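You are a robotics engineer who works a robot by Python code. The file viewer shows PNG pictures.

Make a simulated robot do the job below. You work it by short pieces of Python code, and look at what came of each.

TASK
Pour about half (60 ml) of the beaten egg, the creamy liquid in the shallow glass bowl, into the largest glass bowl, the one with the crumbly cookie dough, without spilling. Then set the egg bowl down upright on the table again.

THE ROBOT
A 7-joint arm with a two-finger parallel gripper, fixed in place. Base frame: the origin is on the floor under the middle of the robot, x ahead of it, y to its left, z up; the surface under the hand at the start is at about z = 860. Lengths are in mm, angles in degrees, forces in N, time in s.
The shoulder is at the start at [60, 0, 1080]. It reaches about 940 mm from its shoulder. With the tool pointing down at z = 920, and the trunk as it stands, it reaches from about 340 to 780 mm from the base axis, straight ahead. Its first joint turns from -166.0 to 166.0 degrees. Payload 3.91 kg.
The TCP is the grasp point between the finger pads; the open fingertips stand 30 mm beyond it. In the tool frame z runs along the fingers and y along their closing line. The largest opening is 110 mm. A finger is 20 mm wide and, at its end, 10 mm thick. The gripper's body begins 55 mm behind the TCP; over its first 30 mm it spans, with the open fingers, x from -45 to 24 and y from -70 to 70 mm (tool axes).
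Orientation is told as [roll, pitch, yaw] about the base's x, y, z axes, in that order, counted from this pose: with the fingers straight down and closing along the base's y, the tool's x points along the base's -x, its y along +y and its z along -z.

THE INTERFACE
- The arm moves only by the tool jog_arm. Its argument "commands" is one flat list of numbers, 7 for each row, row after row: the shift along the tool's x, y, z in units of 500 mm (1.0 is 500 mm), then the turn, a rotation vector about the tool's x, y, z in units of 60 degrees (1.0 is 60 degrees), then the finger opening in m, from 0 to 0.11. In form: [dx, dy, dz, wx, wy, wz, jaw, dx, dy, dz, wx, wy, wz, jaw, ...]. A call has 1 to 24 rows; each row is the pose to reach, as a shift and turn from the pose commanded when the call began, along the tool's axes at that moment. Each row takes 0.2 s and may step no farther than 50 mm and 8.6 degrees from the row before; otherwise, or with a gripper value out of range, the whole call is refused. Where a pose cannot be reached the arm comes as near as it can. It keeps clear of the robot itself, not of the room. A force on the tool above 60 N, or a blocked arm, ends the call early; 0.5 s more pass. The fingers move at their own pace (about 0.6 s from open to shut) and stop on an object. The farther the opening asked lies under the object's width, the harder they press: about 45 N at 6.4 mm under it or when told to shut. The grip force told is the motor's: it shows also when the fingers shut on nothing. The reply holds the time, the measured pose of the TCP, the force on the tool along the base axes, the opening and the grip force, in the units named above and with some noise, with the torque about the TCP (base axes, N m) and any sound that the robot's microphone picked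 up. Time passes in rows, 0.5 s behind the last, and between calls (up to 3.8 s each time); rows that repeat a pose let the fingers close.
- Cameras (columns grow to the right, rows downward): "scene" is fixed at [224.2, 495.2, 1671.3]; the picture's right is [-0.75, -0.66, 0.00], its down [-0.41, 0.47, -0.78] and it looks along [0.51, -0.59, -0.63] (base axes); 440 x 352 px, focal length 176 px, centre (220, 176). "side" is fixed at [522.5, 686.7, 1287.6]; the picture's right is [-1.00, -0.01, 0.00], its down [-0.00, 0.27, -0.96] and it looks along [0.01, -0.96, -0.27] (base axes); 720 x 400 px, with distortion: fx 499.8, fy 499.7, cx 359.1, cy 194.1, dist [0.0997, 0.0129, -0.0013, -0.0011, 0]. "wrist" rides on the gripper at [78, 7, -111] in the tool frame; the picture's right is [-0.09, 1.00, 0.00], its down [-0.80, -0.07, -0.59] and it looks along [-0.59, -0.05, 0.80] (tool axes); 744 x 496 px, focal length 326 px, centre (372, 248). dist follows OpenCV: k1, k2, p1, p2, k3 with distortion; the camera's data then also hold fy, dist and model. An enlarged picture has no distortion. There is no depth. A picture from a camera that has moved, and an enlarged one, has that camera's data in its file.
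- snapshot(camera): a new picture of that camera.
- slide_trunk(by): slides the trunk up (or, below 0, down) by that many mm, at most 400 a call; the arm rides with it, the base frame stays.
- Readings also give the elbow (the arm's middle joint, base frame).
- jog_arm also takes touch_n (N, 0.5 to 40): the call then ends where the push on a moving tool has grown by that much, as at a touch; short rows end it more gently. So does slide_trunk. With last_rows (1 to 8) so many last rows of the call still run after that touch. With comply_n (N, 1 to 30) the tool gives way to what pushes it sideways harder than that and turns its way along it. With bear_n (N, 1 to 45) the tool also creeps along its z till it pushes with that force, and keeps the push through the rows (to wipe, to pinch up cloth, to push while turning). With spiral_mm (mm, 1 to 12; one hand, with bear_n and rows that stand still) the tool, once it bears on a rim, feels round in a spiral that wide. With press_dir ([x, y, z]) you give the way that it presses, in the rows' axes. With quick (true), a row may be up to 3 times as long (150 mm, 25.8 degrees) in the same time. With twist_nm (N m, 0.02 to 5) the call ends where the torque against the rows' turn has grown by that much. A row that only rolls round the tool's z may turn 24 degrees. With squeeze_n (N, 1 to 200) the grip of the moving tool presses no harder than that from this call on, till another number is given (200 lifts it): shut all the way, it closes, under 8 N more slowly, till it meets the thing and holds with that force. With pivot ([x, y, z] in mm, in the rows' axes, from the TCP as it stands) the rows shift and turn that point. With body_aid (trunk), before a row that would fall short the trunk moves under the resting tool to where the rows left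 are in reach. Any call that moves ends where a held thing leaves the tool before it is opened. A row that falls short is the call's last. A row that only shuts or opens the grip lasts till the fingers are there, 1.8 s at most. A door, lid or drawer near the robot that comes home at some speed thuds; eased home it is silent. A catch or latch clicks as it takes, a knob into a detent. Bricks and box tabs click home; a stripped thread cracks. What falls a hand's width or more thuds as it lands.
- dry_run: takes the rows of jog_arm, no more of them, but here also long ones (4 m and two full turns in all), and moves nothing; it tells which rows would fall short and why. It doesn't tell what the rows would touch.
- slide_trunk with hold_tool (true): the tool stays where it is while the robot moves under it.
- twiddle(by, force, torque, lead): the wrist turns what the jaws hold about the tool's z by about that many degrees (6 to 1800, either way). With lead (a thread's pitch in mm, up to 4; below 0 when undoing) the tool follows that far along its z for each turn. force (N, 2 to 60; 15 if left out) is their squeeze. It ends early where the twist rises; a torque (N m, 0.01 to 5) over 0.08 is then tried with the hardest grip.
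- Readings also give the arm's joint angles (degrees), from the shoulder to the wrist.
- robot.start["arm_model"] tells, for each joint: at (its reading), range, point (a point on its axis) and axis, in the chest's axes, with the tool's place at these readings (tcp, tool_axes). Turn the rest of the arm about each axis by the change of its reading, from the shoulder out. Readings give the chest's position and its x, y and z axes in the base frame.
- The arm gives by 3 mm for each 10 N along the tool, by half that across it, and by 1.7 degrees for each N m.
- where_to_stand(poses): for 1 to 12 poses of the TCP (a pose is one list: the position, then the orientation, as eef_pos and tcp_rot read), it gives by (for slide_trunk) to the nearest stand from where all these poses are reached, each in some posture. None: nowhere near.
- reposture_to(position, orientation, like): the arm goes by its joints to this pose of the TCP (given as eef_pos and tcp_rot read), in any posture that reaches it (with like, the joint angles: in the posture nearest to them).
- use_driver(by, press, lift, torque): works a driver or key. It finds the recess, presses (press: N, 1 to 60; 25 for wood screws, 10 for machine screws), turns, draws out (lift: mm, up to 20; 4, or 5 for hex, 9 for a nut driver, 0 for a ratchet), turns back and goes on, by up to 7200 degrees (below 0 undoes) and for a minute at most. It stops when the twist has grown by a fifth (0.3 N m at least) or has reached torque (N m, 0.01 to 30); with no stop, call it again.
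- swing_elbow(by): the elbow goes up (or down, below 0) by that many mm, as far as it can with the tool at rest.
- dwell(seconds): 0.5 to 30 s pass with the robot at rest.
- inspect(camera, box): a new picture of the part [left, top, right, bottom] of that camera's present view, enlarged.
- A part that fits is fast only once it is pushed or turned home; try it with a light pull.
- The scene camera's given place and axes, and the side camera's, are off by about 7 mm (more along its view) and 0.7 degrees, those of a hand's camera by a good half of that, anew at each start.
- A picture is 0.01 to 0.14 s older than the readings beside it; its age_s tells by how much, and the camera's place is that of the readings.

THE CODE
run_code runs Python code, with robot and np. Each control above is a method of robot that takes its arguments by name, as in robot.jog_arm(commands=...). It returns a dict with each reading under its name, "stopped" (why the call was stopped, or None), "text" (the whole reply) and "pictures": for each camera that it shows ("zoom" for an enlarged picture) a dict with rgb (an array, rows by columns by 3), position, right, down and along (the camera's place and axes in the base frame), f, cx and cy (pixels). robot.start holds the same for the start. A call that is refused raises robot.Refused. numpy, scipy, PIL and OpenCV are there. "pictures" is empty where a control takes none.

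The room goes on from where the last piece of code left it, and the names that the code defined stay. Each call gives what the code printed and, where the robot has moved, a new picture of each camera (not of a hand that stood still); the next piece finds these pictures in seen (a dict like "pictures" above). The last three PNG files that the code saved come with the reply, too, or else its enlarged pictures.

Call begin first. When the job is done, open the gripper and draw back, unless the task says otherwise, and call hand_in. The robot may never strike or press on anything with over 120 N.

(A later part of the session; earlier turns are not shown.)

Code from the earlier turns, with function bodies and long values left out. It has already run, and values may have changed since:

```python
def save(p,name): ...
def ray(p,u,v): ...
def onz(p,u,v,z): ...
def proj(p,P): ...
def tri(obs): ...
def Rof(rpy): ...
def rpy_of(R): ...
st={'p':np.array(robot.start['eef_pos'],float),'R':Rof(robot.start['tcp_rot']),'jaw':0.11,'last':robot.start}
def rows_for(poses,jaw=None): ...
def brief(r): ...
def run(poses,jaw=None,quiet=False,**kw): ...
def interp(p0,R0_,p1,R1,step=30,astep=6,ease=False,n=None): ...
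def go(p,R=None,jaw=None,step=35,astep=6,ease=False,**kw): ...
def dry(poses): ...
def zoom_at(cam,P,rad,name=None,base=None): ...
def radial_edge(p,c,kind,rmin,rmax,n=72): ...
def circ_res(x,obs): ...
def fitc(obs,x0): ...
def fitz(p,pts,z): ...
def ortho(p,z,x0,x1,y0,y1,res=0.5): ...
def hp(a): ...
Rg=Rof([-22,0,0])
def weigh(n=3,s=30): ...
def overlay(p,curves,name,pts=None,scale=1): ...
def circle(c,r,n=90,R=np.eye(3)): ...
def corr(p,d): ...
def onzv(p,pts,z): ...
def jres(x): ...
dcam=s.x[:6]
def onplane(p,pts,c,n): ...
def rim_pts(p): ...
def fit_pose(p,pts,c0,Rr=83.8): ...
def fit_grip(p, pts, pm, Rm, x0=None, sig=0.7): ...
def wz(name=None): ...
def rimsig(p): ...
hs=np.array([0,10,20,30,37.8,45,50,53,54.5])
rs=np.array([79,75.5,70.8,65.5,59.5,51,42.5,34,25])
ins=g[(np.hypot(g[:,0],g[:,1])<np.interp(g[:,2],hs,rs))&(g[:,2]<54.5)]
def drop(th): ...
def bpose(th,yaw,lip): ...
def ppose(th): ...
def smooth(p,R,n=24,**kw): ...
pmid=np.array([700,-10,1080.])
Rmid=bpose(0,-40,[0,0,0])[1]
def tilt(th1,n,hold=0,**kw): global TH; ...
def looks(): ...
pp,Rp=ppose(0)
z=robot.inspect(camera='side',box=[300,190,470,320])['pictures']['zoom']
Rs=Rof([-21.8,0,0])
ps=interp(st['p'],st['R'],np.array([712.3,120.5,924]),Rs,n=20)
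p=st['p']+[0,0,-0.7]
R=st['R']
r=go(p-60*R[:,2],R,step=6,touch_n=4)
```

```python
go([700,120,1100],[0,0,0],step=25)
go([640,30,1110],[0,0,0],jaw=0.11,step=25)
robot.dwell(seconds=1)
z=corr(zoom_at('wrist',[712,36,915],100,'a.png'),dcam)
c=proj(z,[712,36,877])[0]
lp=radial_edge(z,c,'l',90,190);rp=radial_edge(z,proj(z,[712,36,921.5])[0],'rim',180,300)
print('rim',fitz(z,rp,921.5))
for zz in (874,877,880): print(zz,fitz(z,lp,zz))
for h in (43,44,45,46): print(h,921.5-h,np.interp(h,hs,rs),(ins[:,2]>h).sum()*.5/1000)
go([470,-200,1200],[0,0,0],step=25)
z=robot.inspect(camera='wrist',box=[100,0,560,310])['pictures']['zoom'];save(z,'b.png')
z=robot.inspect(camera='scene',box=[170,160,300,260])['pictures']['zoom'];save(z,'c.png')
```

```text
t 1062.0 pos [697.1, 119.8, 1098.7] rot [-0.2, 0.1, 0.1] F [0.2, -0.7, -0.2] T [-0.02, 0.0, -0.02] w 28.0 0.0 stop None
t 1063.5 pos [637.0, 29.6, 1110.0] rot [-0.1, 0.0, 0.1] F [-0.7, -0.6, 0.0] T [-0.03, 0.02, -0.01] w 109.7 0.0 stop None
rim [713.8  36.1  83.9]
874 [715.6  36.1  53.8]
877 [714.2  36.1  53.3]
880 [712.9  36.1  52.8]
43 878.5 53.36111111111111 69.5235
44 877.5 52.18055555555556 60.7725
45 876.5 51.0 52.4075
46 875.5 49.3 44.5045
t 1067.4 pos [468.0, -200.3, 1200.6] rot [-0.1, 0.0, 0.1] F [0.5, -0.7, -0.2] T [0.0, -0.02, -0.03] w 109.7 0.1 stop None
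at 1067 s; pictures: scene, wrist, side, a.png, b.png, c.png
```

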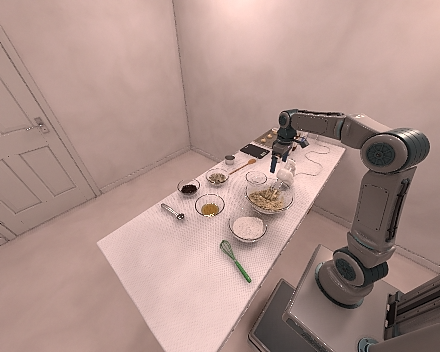

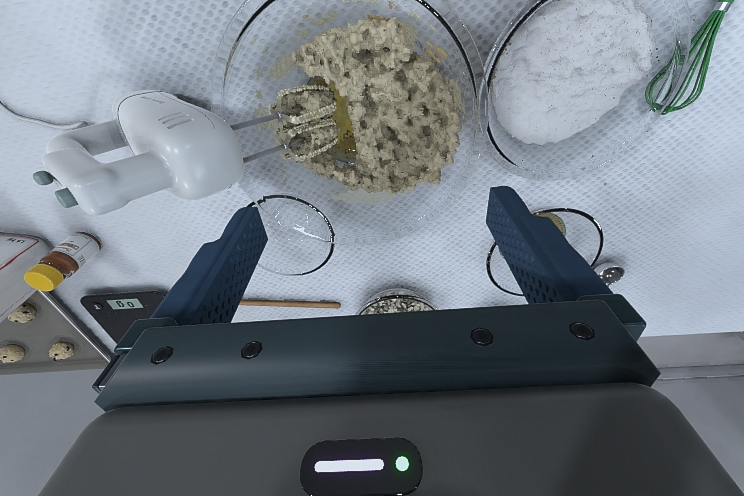

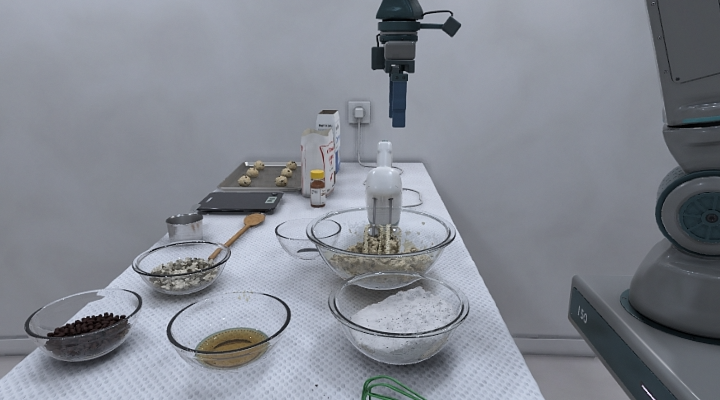

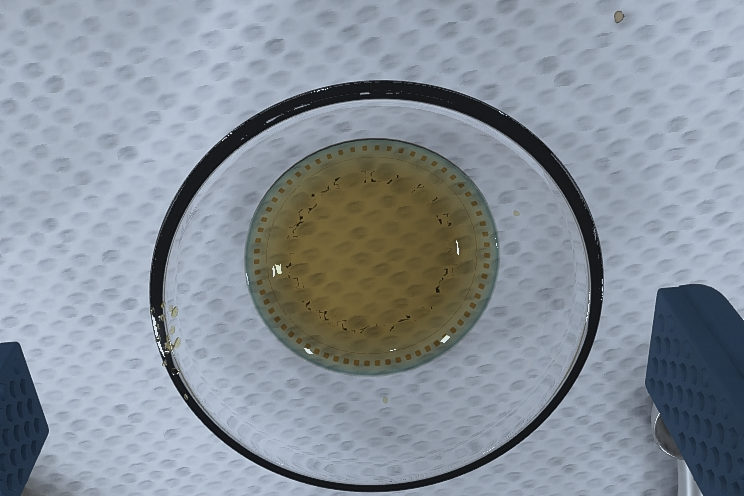

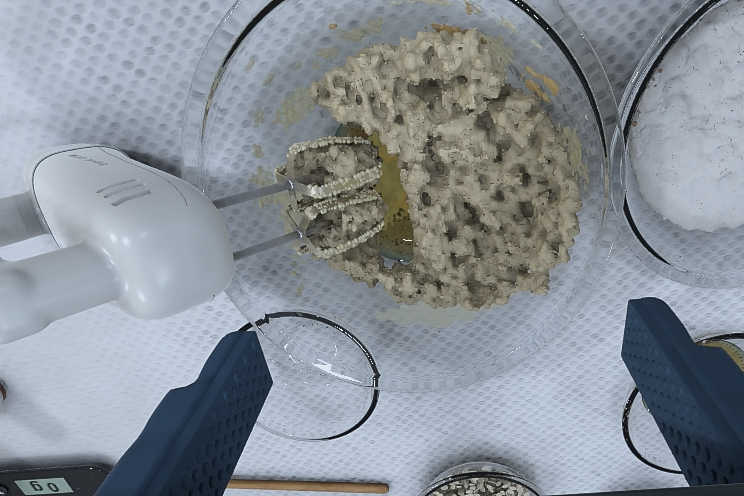

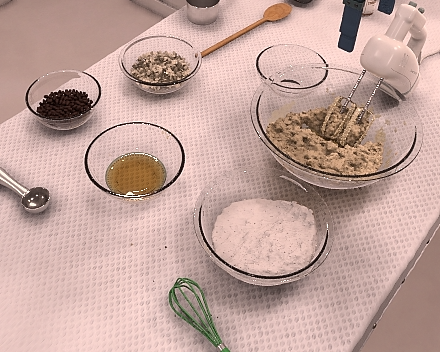

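```python
r=go([400,-250,1290],[0,0,0],step=25);r=robot.dwell(seconds=1);brief(r)
```

```text
t 1069.6 pos [401.1, -251.5, 1288.9] rot [-0.2, 0.1, 0.1] F [0.5, -1.0, -0.2] T [0.0, 0.0, 0.02] w 109.7 0.1 stop None
t 1070.6 pos [400.9, -251.4, 1289.1] rot [-0.2, 0.1, 0.1] F [0.8, -0.7, 0.4] T [0.03, -0.02, -0.02] w 109.7 0.0 stop None
at 1071 s; pictures: scene, wrist, side
```

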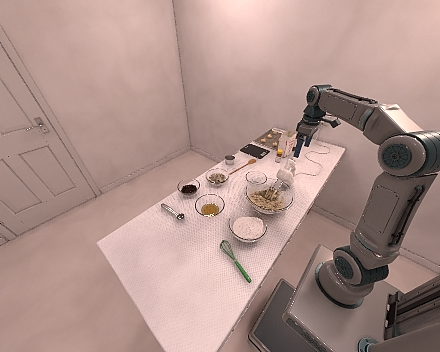

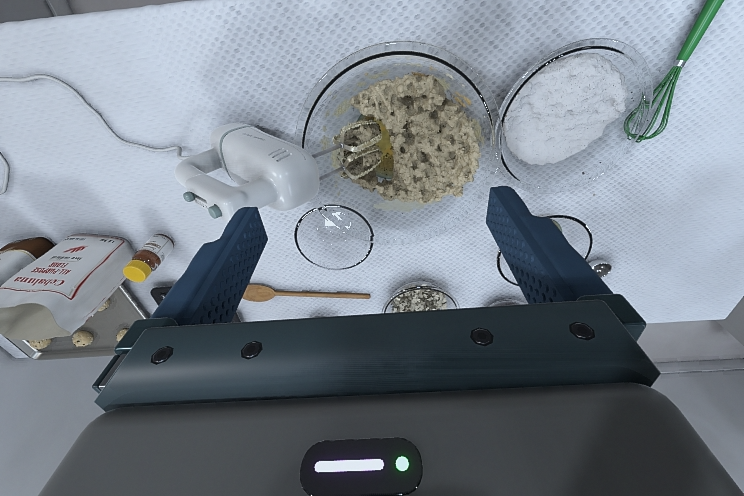

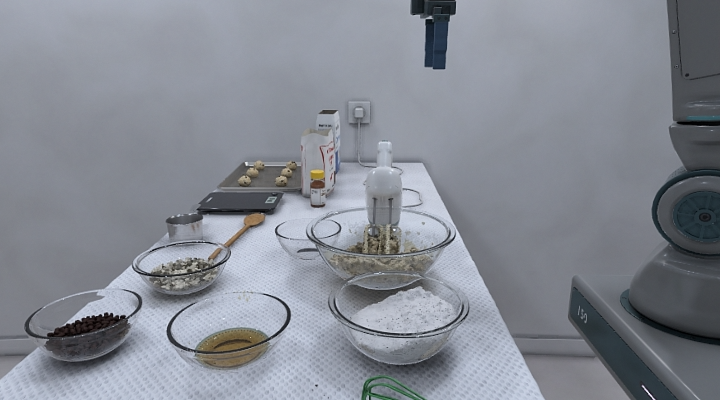

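Request:
hand_in()

```text
Handed in.
```

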